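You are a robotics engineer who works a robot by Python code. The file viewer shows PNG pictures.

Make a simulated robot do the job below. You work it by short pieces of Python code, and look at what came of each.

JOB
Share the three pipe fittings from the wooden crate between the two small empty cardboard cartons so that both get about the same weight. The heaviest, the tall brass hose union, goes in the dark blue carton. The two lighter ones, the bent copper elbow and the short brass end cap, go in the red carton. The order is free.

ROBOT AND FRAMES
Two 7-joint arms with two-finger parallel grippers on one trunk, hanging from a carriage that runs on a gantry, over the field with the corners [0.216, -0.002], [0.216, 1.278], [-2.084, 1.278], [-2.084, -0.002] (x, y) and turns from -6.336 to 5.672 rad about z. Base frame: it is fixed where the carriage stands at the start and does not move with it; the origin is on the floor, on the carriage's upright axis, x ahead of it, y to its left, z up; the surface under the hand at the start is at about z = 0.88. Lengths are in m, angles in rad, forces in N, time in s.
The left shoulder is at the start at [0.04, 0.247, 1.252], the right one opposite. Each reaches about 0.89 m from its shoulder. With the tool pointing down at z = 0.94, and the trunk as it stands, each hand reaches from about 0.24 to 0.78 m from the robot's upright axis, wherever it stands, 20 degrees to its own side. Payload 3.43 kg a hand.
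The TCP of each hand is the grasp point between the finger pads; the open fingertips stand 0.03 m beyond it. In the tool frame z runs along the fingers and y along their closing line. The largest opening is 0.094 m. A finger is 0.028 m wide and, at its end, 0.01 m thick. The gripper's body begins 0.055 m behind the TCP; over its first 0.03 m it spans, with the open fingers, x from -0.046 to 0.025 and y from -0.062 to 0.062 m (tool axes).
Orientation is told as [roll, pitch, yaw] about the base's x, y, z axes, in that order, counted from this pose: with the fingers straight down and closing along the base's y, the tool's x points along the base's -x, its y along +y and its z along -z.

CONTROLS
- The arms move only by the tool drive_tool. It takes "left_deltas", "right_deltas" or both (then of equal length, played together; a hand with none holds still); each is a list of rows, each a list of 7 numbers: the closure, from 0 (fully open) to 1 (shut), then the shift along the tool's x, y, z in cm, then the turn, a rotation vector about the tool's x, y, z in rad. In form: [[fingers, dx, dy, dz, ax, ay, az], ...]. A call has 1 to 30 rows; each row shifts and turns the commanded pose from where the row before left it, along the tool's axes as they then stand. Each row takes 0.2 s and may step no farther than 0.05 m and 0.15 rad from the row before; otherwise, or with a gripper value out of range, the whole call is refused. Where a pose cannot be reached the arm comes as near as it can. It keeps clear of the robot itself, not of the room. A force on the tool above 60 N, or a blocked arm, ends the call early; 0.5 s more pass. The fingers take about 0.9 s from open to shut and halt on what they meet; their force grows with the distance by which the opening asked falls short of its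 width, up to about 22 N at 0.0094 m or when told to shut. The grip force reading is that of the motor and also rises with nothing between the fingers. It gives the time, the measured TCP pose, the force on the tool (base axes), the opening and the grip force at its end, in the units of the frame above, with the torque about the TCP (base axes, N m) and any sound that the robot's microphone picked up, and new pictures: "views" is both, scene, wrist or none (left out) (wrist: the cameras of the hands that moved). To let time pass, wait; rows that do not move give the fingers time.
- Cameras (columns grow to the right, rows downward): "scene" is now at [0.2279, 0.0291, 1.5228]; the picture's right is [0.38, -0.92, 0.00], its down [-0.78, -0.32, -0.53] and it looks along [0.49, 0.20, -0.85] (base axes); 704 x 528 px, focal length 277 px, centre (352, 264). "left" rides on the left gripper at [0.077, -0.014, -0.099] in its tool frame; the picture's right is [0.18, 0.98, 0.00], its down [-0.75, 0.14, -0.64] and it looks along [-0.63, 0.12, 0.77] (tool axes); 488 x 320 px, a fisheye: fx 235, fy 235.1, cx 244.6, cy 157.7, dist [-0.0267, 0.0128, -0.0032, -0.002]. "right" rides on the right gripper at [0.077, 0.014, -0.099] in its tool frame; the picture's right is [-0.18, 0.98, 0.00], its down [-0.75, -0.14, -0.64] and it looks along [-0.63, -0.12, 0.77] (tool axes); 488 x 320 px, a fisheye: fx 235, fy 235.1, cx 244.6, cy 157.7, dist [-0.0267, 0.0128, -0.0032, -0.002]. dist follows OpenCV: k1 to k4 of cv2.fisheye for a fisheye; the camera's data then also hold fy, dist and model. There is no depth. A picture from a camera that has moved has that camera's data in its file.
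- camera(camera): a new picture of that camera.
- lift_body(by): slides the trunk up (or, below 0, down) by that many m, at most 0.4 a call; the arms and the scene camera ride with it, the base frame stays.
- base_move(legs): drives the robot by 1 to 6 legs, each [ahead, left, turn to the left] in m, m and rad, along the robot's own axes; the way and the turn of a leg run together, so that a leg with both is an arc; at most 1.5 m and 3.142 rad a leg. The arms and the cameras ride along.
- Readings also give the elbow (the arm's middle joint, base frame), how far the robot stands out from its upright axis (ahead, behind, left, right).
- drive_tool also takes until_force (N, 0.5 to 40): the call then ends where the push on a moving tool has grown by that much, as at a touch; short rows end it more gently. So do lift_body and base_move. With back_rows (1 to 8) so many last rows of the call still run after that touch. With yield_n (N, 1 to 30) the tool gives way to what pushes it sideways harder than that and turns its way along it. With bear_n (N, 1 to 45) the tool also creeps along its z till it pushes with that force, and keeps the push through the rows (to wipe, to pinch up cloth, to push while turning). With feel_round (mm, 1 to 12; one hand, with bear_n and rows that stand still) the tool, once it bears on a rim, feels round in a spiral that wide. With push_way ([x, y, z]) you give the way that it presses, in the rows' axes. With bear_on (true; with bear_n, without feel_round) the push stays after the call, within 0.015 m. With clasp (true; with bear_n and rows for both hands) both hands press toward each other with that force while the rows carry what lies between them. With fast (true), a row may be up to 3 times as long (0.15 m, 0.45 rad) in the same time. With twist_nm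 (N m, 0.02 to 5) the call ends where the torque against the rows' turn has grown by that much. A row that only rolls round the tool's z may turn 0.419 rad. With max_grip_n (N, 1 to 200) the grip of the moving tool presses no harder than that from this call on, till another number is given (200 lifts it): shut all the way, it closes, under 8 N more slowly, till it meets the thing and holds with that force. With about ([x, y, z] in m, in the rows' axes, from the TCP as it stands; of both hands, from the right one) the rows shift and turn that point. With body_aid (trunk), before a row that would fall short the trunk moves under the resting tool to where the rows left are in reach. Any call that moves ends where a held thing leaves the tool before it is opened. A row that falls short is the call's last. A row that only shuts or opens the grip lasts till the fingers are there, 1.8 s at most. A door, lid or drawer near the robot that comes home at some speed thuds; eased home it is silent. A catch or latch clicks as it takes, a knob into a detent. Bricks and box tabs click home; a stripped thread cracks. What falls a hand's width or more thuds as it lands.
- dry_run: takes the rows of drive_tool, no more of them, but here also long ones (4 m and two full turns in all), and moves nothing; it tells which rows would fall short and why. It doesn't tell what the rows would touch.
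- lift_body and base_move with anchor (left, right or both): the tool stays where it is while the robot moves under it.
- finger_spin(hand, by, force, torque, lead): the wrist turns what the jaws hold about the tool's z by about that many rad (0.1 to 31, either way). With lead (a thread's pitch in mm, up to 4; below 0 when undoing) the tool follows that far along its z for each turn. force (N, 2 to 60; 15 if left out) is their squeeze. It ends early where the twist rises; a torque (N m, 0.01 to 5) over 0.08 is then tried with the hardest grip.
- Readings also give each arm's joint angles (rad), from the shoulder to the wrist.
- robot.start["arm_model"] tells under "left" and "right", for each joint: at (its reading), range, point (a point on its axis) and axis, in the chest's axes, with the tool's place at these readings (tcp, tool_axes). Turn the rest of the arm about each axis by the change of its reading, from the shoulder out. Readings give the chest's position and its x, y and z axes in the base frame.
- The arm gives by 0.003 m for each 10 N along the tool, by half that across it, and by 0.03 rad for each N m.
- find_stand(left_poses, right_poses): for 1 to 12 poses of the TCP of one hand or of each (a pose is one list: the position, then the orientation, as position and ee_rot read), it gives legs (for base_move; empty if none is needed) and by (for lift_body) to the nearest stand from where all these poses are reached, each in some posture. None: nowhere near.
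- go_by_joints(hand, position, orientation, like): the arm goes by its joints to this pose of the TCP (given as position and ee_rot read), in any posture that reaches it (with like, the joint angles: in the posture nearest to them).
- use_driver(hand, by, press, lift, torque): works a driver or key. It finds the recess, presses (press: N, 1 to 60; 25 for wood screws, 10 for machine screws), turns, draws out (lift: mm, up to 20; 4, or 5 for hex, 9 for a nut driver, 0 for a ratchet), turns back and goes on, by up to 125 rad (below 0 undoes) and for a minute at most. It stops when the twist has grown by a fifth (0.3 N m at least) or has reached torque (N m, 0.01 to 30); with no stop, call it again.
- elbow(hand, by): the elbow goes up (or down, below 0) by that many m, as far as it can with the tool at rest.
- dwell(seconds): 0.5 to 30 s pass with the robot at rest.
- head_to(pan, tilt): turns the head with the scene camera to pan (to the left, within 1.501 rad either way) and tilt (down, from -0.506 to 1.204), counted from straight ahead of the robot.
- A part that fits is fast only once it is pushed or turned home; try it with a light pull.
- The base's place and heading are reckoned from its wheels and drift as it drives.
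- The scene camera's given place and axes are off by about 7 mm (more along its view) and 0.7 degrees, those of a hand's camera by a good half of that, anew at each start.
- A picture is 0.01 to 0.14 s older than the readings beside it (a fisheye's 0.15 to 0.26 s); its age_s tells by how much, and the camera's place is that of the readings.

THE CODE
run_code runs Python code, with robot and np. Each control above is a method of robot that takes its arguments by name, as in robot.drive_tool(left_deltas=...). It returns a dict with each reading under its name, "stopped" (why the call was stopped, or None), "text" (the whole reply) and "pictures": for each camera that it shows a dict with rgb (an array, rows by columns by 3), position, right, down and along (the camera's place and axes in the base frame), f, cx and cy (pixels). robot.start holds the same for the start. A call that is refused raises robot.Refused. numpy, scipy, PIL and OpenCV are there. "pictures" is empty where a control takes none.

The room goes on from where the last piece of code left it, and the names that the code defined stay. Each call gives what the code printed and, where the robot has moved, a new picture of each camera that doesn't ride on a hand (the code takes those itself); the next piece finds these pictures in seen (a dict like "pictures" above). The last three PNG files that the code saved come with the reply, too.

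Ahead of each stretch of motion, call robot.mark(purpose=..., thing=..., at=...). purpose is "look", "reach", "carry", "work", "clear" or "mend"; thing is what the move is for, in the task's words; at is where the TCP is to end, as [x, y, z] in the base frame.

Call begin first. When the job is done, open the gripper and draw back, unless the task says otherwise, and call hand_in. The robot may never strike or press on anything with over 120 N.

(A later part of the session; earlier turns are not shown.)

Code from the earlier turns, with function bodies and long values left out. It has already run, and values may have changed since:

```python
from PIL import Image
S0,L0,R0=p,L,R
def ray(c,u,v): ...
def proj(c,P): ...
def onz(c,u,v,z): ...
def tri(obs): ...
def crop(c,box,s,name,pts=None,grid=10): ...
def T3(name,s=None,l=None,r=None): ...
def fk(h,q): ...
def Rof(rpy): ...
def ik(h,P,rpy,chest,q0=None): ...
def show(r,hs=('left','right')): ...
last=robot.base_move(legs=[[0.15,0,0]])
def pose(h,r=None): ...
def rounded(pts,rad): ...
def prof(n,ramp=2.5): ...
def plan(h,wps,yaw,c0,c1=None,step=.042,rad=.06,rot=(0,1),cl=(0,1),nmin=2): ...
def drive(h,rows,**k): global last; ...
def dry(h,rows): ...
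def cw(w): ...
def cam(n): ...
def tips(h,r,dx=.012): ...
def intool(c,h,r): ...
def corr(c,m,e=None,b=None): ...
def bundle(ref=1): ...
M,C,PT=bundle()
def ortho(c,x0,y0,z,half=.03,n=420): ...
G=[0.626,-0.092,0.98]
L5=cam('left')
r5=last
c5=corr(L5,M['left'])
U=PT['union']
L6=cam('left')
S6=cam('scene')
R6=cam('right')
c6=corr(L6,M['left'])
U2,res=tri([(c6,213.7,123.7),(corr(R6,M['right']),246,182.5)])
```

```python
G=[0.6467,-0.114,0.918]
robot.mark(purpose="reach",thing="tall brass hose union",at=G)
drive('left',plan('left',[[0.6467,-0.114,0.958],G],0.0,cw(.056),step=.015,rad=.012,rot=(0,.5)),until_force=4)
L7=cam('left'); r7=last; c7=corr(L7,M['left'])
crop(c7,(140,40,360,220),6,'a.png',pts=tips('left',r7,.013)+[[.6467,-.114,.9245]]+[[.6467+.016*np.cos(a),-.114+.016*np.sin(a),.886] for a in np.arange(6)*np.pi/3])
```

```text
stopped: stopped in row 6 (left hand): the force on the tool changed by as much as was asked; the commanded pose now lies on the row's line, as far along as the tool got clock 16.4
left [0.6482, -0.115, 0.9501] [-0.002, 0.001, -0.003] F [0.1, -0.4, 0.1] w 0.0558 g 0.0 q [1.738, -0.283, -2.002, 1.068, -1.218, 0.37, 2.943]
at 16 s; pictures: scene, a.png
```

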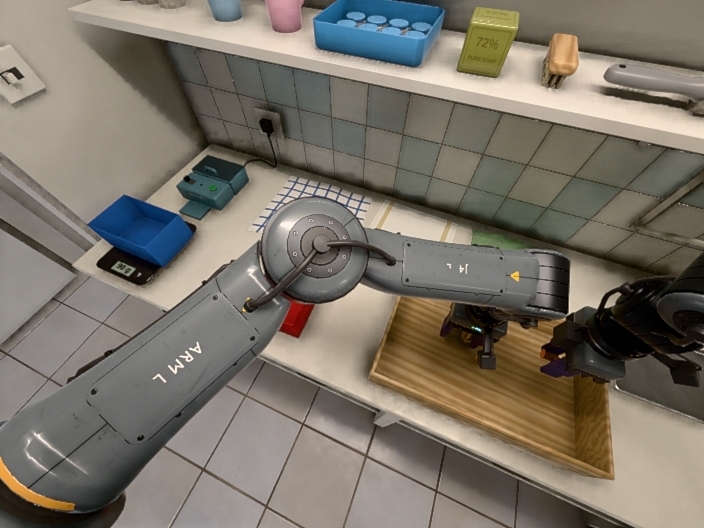

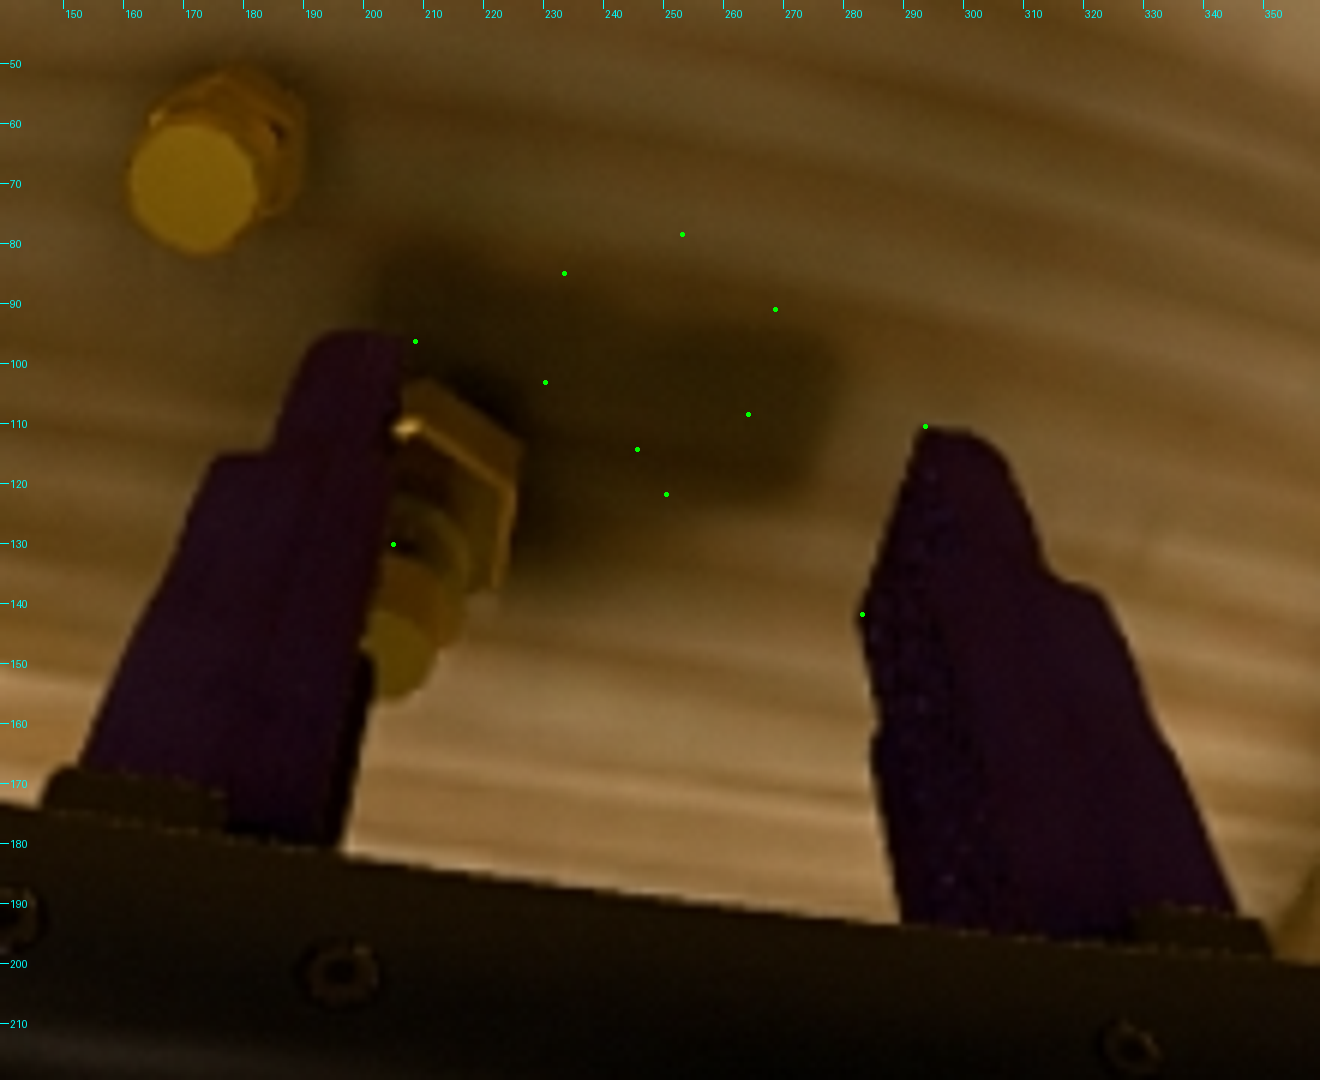

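```python
print(r7['text'])
import time
L8=cam('left'); R8=cam('right'); S8=cam('scene'); c8=corr(L8,M['left']); d8=corr(R8,M['right'])
print('cap',onz(c7,171.7,71,PT['cap'][2]))
U3=onz(c7,203.7,148.7,.9245); print('union',U3, onz(c7,209,111,.897), onz(c7,225,121.5,.897))
crop(c8,(140,40,360,220),5,'a.png',pts=[U3])
crop(d8,(140,80,340,220),7,'b.png',pts=[U3]+tips('left',r7,.013))
crop(corr(S8,M['scene']),(400,240,640,400),6,'c.png',pts=[U3])
```

```text
clock: 16.4
left_position: [0.6482, -0.115, 0.9501]
left_ee_rot: [-0.002, 0.001, -0.003]
left_contact_force: [0.1, -0.4, 0.1]
left_moment: [-0.02, -0.03, -0.03]
left_width: 0.0558
left_grip_force: 0.0
left_joint angles: [1.738, -0.283, -2.002, 1.068, -1.218, 0.37, 2.943]
left_elbow: [0.5063, 0.1303, 1.2933]
right_position: [0.6263, -0.2554, 1.0371]
right_ee_rot: [0.003, 0.0, 1.564]
right_contact_force: [-0.2, -0.1, -0.6]
right_moment: [-0.01, 0.0, -0.01]
right_width: 0.0298
right_grip_force: 22.2
right_joint angles: [2.075, 0.77, -2.103, 1.887, -1.304, 0.288, 1.073]
right_elbow: [0.4324, -0.4598, 1.3637]
left joints allow a turn about the tool's z of: [6.283, -0.175]
trunk travel left (down, up): [-0.725, 0.056]
robot x, y, heading: [0.1499, 0.0014, 0.01]
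stands out: [0.542, 0.094, 0.317, 0.543]
chest position: [0.1496, 0.0023, 1.2524]
chest axes: [[1.0, 0.0063, 0.0], [-0.0063, 1.0, 0.0], [0.0, 0.0, 1.0]]
head pan, tilt: [0.394, 1.007]
stopped in row 6 (left hand): the force on the tool changed by as much as was asked; the commanded pose now lies on the row's line, as far along as the tool got
cap [ 0.6268 -0.1722  0.9035]
union [ 0.6738 -0.1424  0.9245] [ 0.6584 -0.1434  0.897 ] [ 0.6658 -0.1299  0.897 ]
at 16 s; pictures: a.png, b.png, c.png
```

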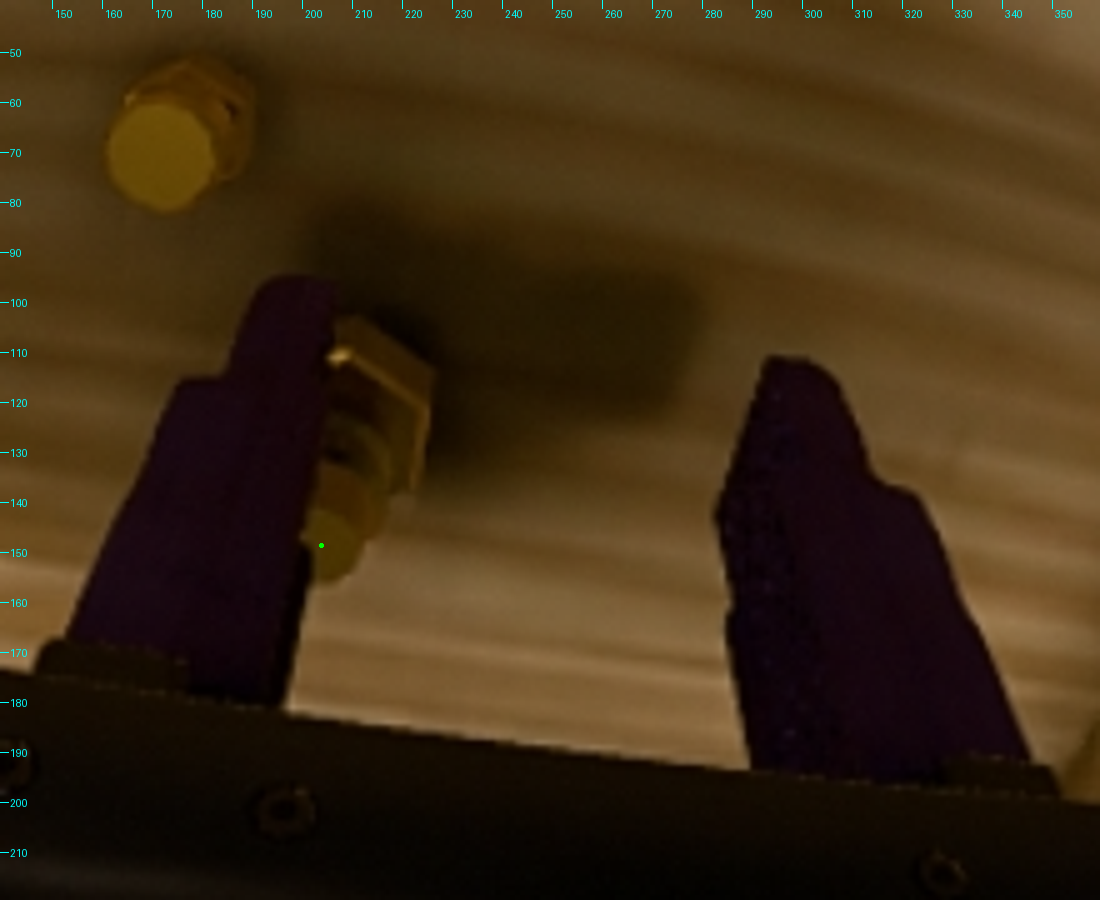

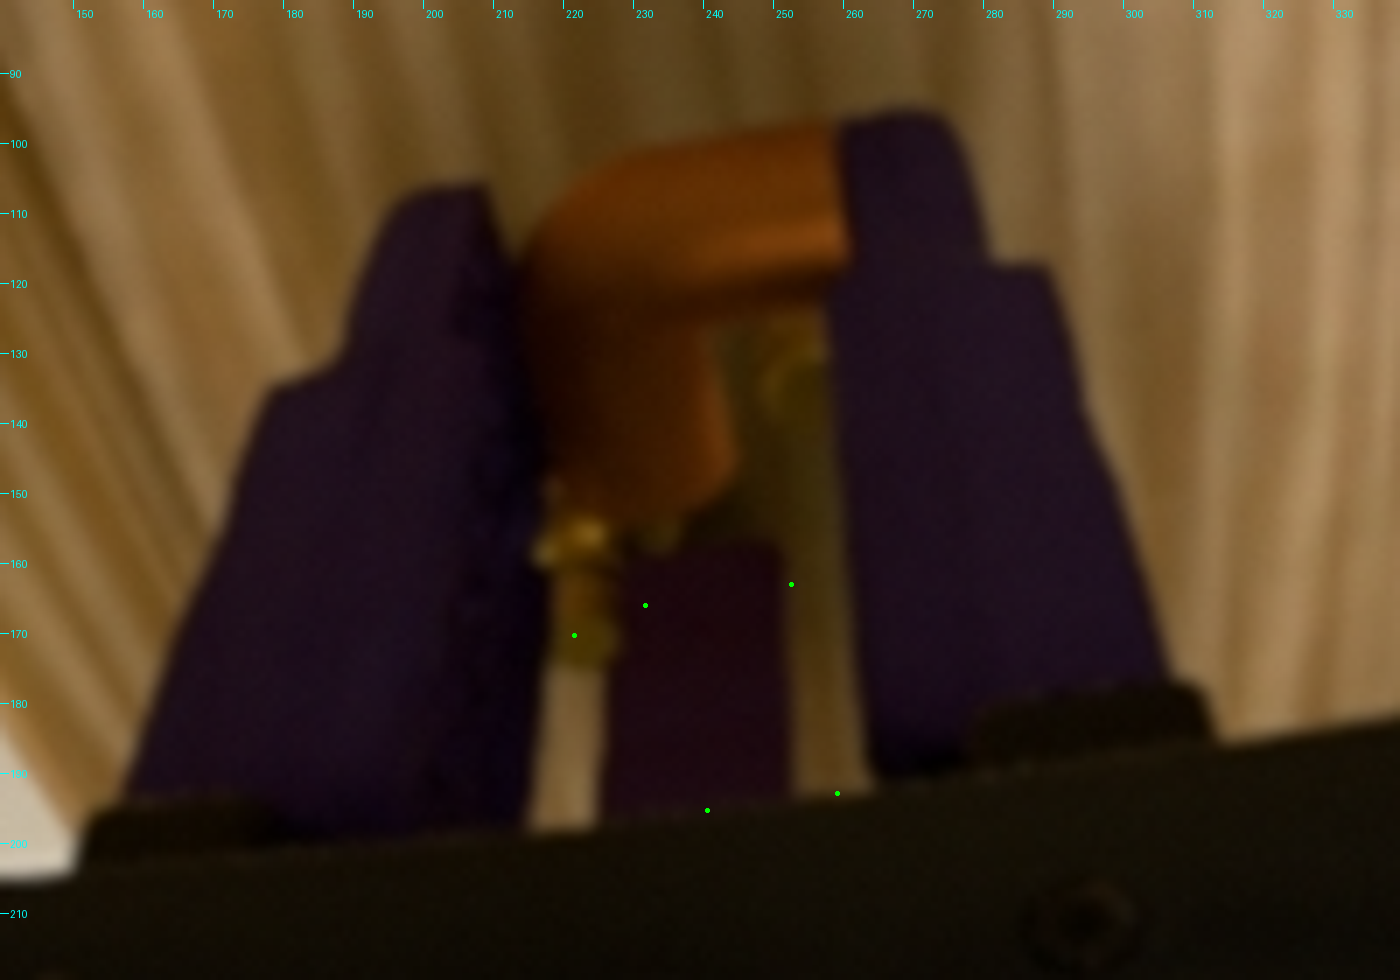

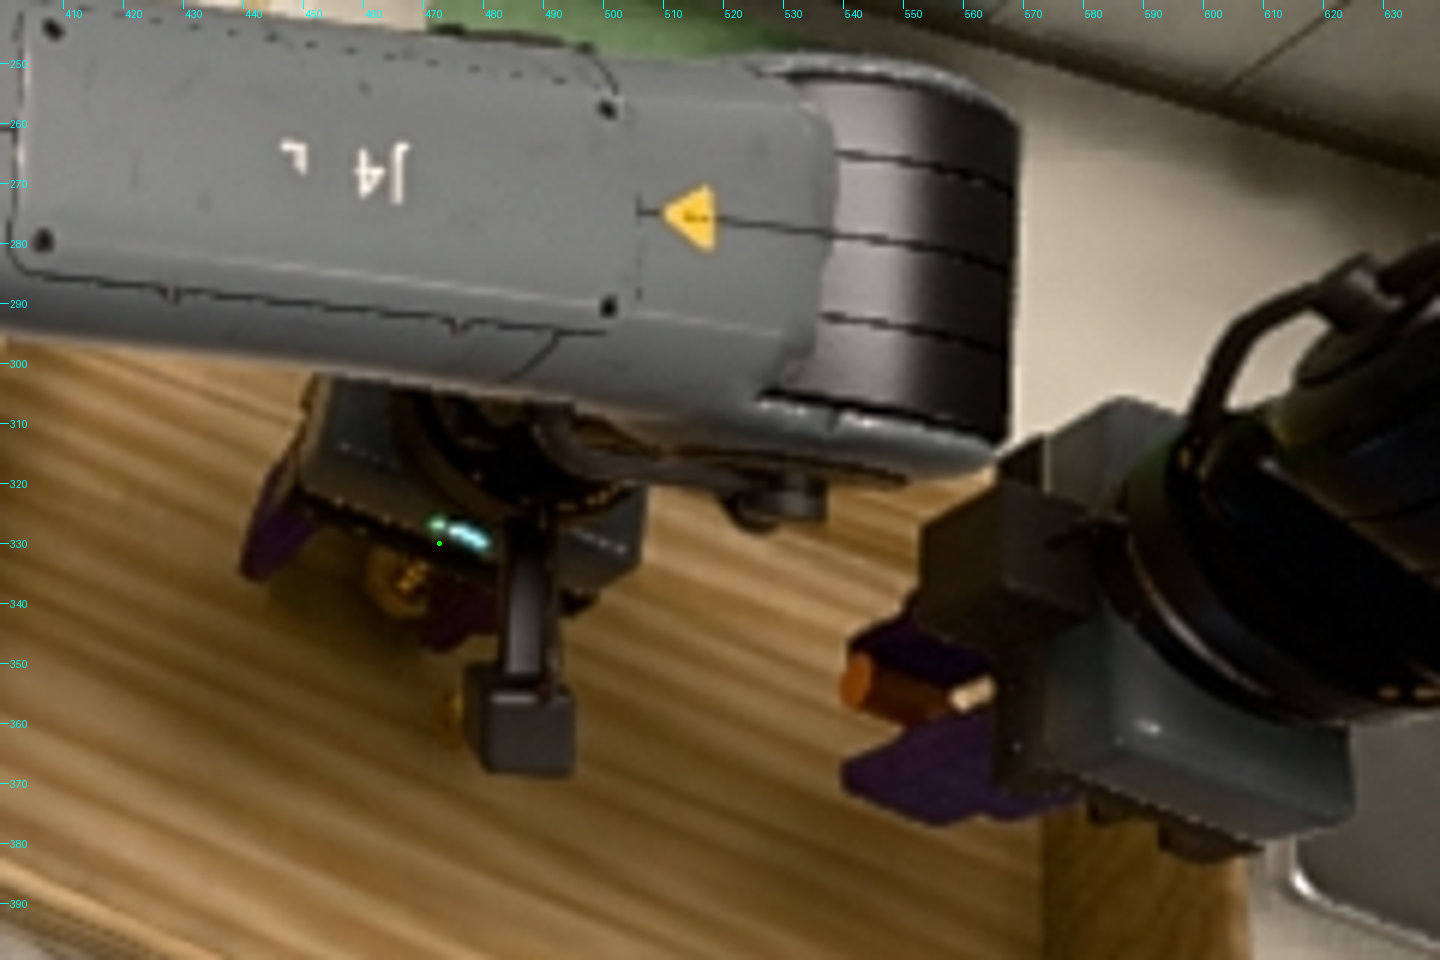

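```python
U3,res=tri([(c8,203.7,148.7),(d8,222.7,170.7)]); print(U3,res)
W=[[0.649,-0.142,0.951],[0.6735,-0.143,0.937],[0.6735,-0.143,0.918]]
for yaw in (0,-.1):
    dry('left',plan('left',W,yaw,cw(.056),step=.012,rad=.012,rot=(0,.5)))
    dry('left',plan('left',W+[[0.6735,-0.143,0.96],[0.64,-0.04,1.06]],yaw,cw(.056),step=.015,rad=.005,rot=(0,.2)))
    print(ik('left',W[-1],[0,0,yaw],np.array(last['chest position']),last['left_joint angles']))
```

```text
[ 0.6724 -0.1424  0.9258] [0.0003, 0.0003]
9 rows; dry: left hand would fall short: row 5, 6 (row 5: joint 2 at its end (1 is at the shoulder); short by 0.005 m and 0.0 rad; no clear posture reaches the last pose from here; it does with the tool turned by [-0.262, 0.0, 0.0] rad about the base axes; with body_aid the robot looks for a place from which the rows are in reach)
20 rows; dry: left hand would fall short: row 5 (row 5: joint 2 at its end (1 is at the shoulder); short by 0.011 m and 0.0 rad; another posture of the arm reaches the last pose; with body_aid the robot looks for a place from which the rows are in reach)
(array([ 1.5461, -0.3914, -1.8719,  0.6977, -1.3285,  0.2027,  2.6922]), np.float64(0.005115493877739842), np.float64(0.033866195598257556), array([0.4911, 0.0916, 1.2357]))
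9 rows; dry: left hand would fall short: row 5, 6 (row 5: joint 2 at its end (1 is at the shoulder); short by 0.005 m and 0.0 rad; no clear posture reaches the last pose from here; it does with the tool turned by [-0.262, 0.017, 0.0] rad about the base axes; with body_aid the robot looks for a place from which the rows are in reach)
20 rows; dry: left hand would fall short: row 5 (row 5: joint 2 at its end (1 is at the shoulder); short by 0.011 m and 0.017 rad; another posture of the arm reaches the last pose; with body_aid the robot looks for a place from which the rows are in reach)
(array([ 1.5462, -0.3914, -1.8722,  0.6979, -1.3283,  0.203 ,  2.5925]), np.float64(0.005115565041824884), np.float64(0.03386683868003676), array([0.4911, 0.0916, 1.2357]))
at 16 s; pictures: scene
```

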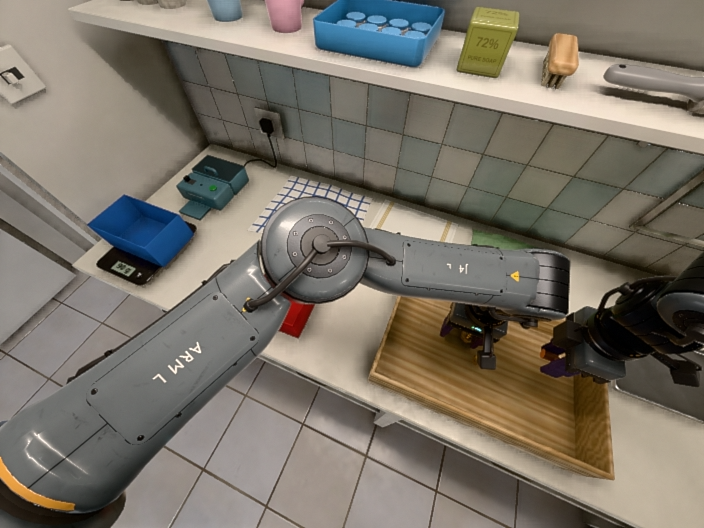

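```python
robot.mark(purpose="mend",thing="tall brass hose union",at=[0.673,-0.143,0.95])
last=robot.base_move(legs=[[0,0,-0.055],[0.031,0,0]],until_force=5)
show(last); print(last['robot x, y, heading'],last['chest axes'])
L9=cam('left'); r9=last; c9=corr(L9,M['left'])
crop(c9,(110,0,360,200),6,'a.png',pts=tips('left',r9,.013)+[[.6735,-.1426,.9245],[.6268,-.1722,.9035]]+[[.6735+.016*np.cos(a),-.1426+.016*np.sin(a),.886] for a in np.arange(6)*np.pi/3])
```

```text
stopped: None clock 18.5
left [0.6704, -0.146, 0.9497] [0.001, 0.002, -0.061] F [0.2, -0.7, -0.2] w 0.0562 g 0.1 q [1.738, -0.284, -2.004, 1.066, -1.218, 0.372, 2.943]
right [0.642, -0.2826, 1.0365] [0.002, 0.001, 1.506] F [-0.2, 0.2, 0.6] w 0.0298 g 21.8 q [2.075, 0.77, -2.103, 1.887, -1.304, 0.288, 1.073]
[0.1856, 0.0054, -0.047] [[0.9987, -0.0505, -0.0001], [0.0505, 0.9987, 0.0], [0.0001, -0.0001, 1.0]]
at 18 s; pictures: scene, a.png
```

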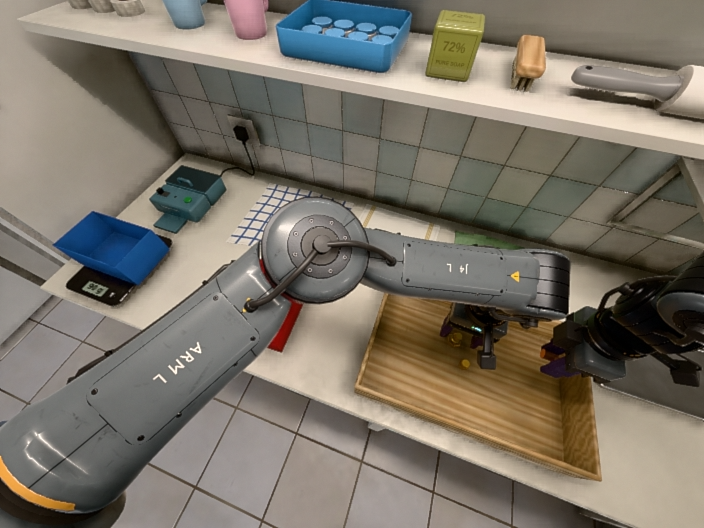

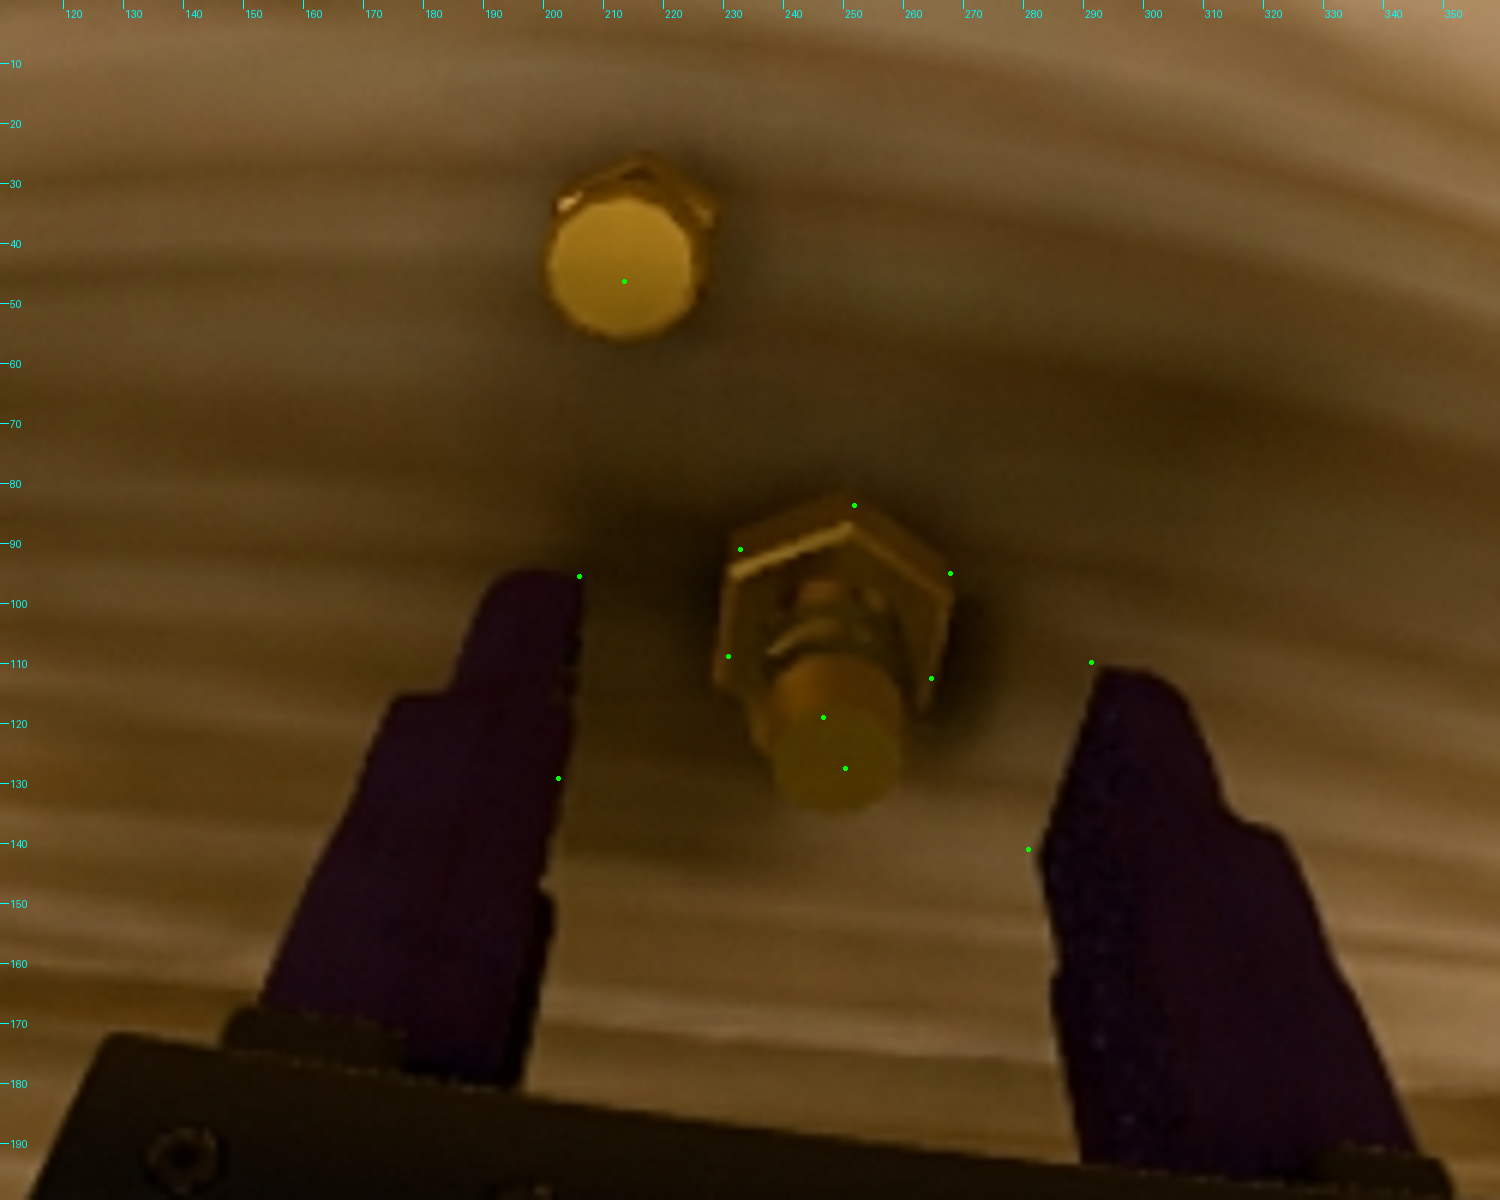

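```python
G=[0.6725,-0.1442,0.918]
robot.mark(purpose="reach",thing="tall brass hose union",at=G)
drive('left',plan('left',[G],0.0,cw(.056),step=.015),until_force=4)
L10=cam('left'); r10=last; c10=corr(L10,M['left'])
crop(c10,(140,20,360,200),5,'a.png',pts=tips('left',r10,.013))
```

```text
stopped: None clock 20.2
left [0.6735, -0.1427, 0.9178] [-0.002, 0.005, -0.003] F [1.4, -0.8, 2.0] w 0.0562 g 0.5 q [1.637, -0.29, -1.981, 0.993, -1.239, 0.29, 2.937]
at 20 s; pictures: scene, a.png
```

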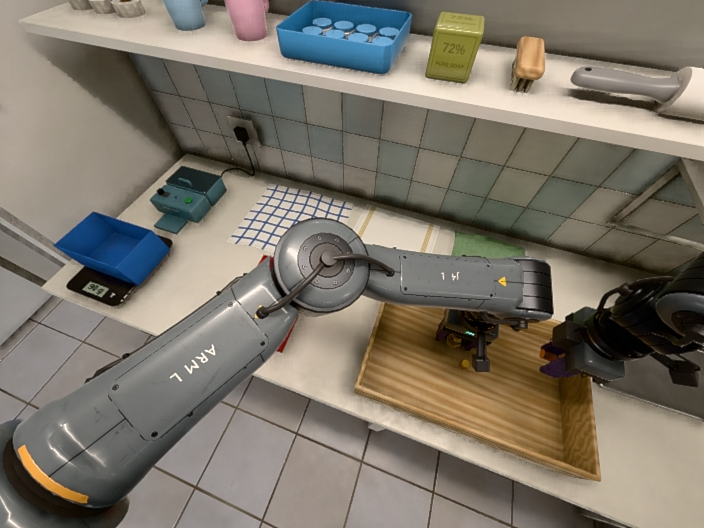

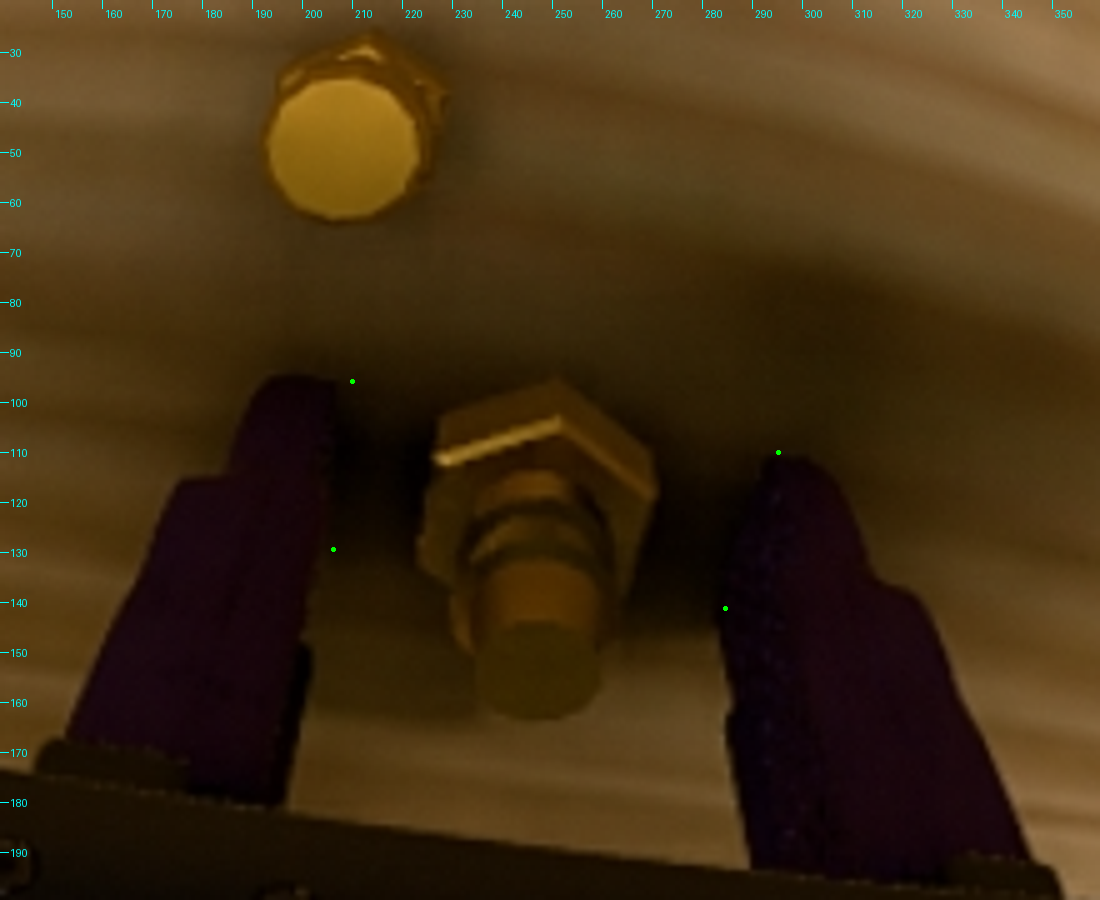

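```python
robot.mark(purpose="reach",thing="tall brass hose union",at=[0.6735,-0.1432,0.9195])
drive('left',[[cw(.056),0,-.05,-.17,0,0,0],[1,0,0,0,0,0,0]])
L11=cam('left'); r11=last
crop(L11,(140,20,360,200),5,'a.png')
W=[[0.672,-0.130,1.045],[0.646,0.51,1.055]]
rows=plan('left',W,-0.05,1,rad=.07,step=.046)
dry('left',rows); print(plan.Ps[:9])
print('left wall',onz(S0,108,238,0),onz(S0,0,350,0))
```

```text
stopped: None clock 21.5
left [0.6731, -0.1428, 0.9186] [-0.001, 0.005, -0.003] F [-0.5, 0.3, 1.2] w 0.0307 g 22.2 q [1.639, -0.29, -1.981, 0.995, -1.241, 0.29, 2.937]
19 rows; dry: every row is in reach
[[ 0.673  -0.1419  0.9275]
 [ 0.6728 -0.1392  0.9543]
 [ 0.6723 -0.1323  0.9985]
 [ 0.6711 -0.1063  1.0339]
 [ 0.6693 -0.0637  1.0459]
 [ 0.6675 -0.0189  1.0467]
 [ 0.6657  0.026   1.0474]
 [ 0.6638  0.0708  1.0481]
 [ 0.662   0.1156  1.0488]]
left wall [0.6648 2.0375 0.    ] [-0.1293  1.9534  0.    ]
at 22 s; pictures: scene, a.png
```

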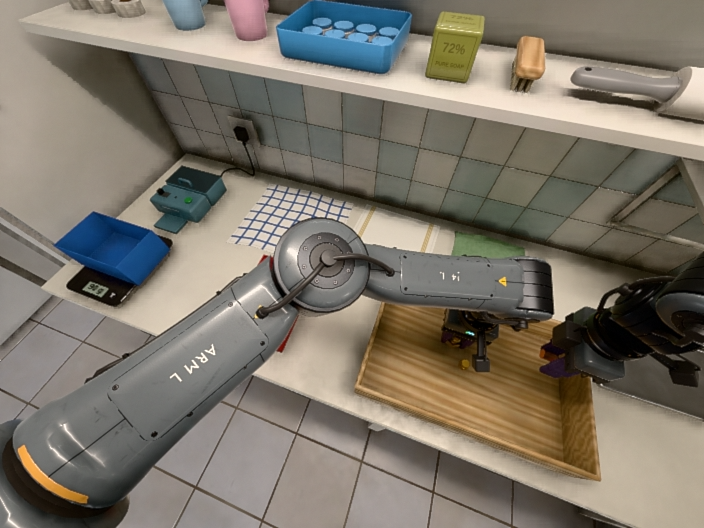

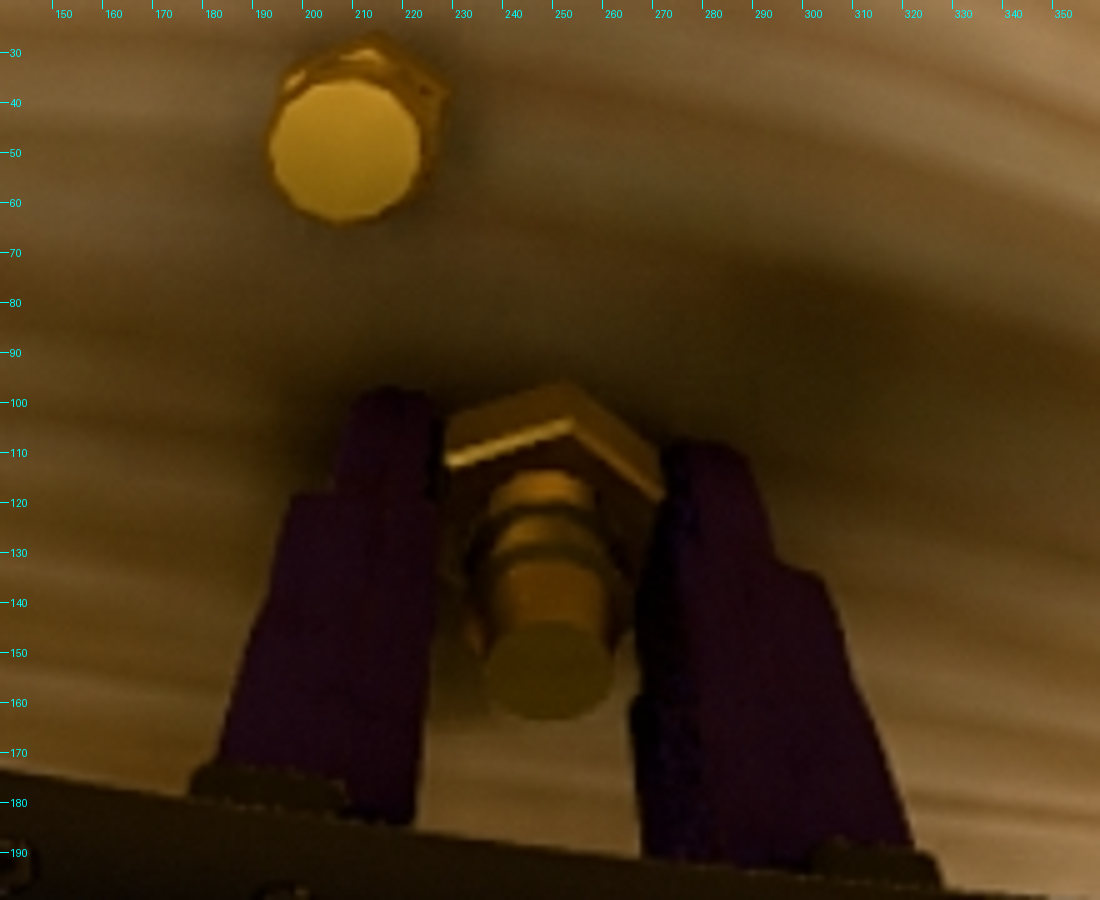

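```python
robot.mark(purpose="carry",thing="tall brass hose union",at=W[-1])
drive('left',rows)
L12=cam('left'); S12=cam('scene'); r12=last; c12=corr(L12,M['left']); s12=corr(S12,M['scene'])
print(last['robot x, y, heading'],last['chest position'],last['chest axes'])
bl=[PT[k] for k in ('bNL','bNR','bFR','bFL','bbNR','bbFR')]
crop(c12,(188,0,488,220),5,'a.png',pts=bl)
crop(s12,(30,190,200,320),8,'b.png',pts=bl)
```

```text
stopped: None clock 25.7
left [0.6449, 0.5099, 1.0534] [-0.004, -0.005, -0.048] F [0.1, 0.0, -1.3] w 0.0307 g 21.9 q [2.429, 1.213, -2.487, 1.618, -1.463, 0.265, 1.861]
[0.1857, 0.0054, -0.047] [0.1829, 0.0002, 1.2524] [[0.9987, -0.0505, 0.0], [0.0505, 0.9987, 0.0], [0.0, 0.0, 1.0]]
at 26 s; pictures: scene, a.png, b.png
```

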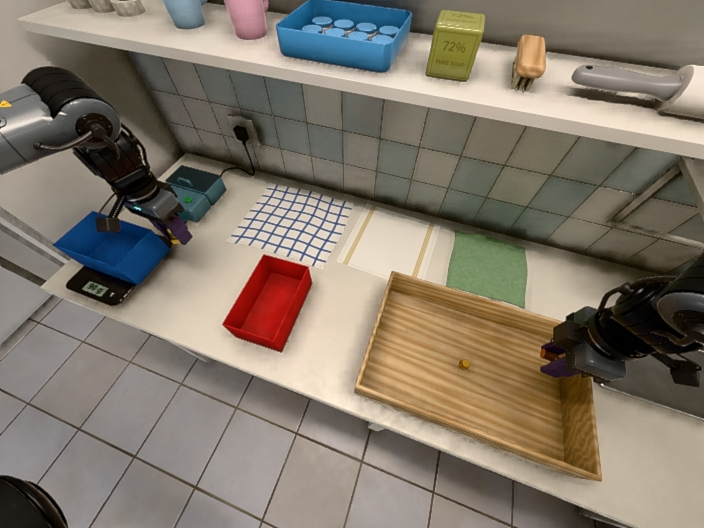

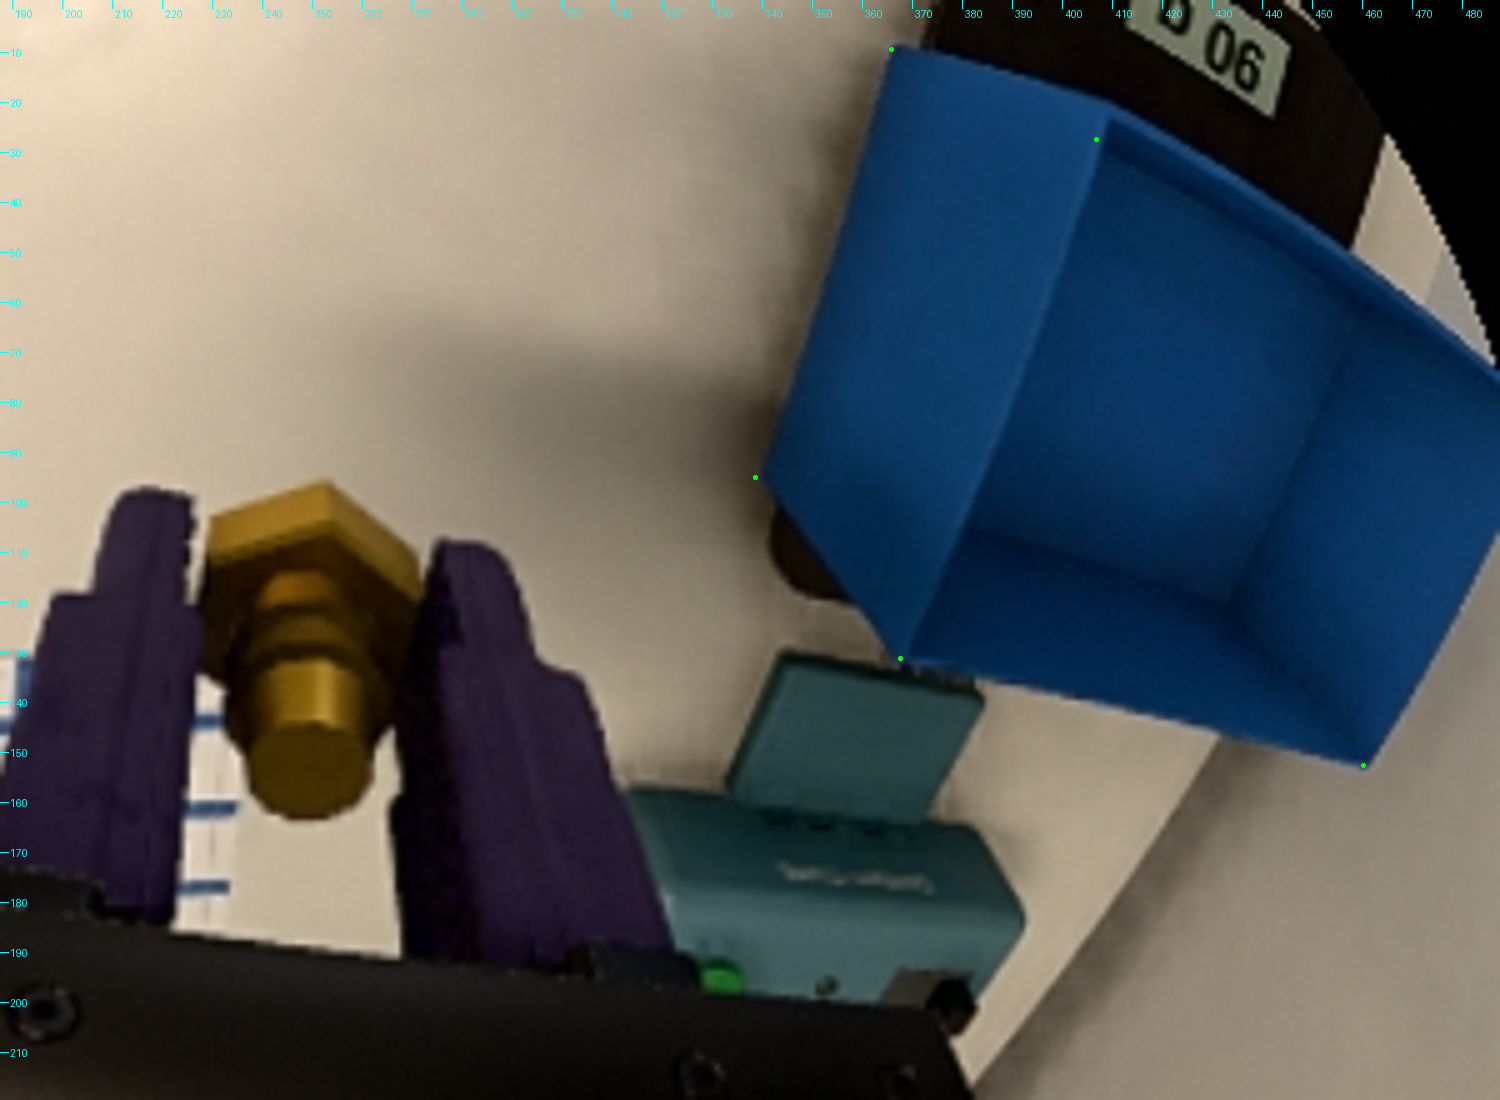

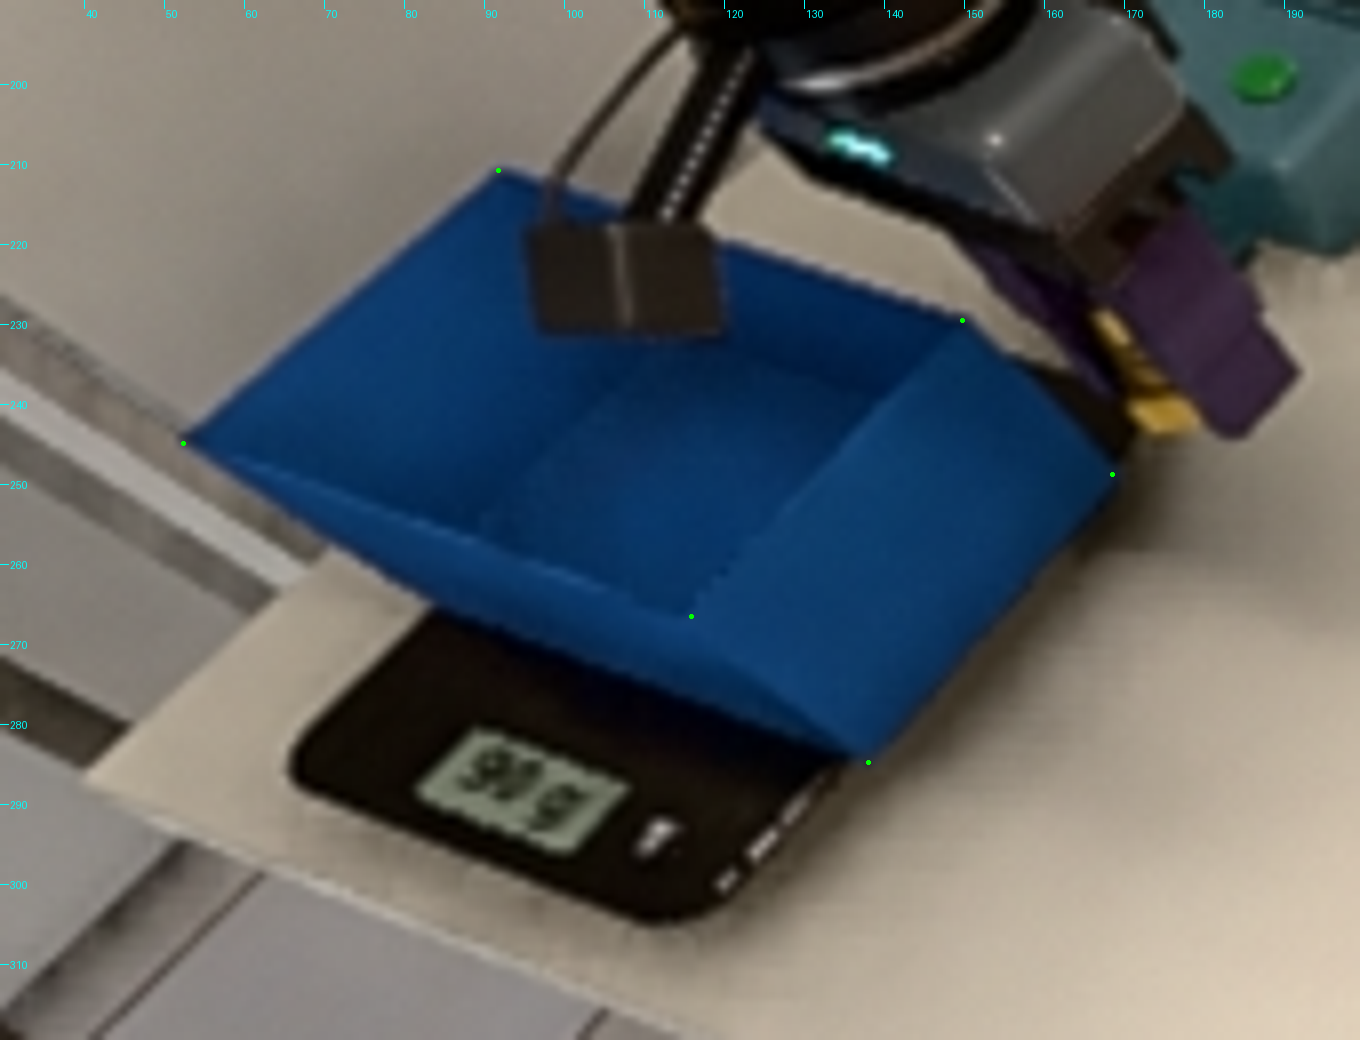

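```python
robot.mark(purpose="carry",thing="tall brass hose union",at=[0.604,0.725,1.054])
last=robot.base_move(legs=[[-0.02,0.192,0.05]])
show(last); print(last['robot x, y, heading'],last['chest axes'])
L13=cam('left'); S13=cam('scene'); r13=last; c13=corr(L13,M['left']); s13=corr(S13,M['scene'])
rd=[PT[k] for k in ('rNL','rNR','rFR','rFL','rbNR','rbNL')]
crop(c13,(60,0,440,240),4,'a.png',pts=bl+[[.604,.725,.902]])
crop(s13,(60,150,420,420),4,'b.png',pts=bl+rd,grid=20)
```

```text
stopped: None clock 27.4
left [0.602, 0.7253, 1.0538] [-0.001, -0.004, 0.004] F [-0.3, 0.2, 0.3] w 0.0307 g 22.1 q [2.429, 1.213, -2.487, 1.618, -1.463, 0.265, 1.862]
right [0.6425, -0.0656, 1.0374] [0.002, 0.0, 1.558] F [0.1, 0.0, -0.5] w 0.0298 g 22.0 q [2.075, 0.77, -2.103, 1.887, -1.304, 0.288, 1.073]
[0.1659, 0.1929, 0.006] [[1.0, 0.0028, -0.0001], [-0.0028, 1.0, 0.0], [0.0001, 0.0, 1.0]]
at 27 s; pictures: scene, a.png, b.png
```

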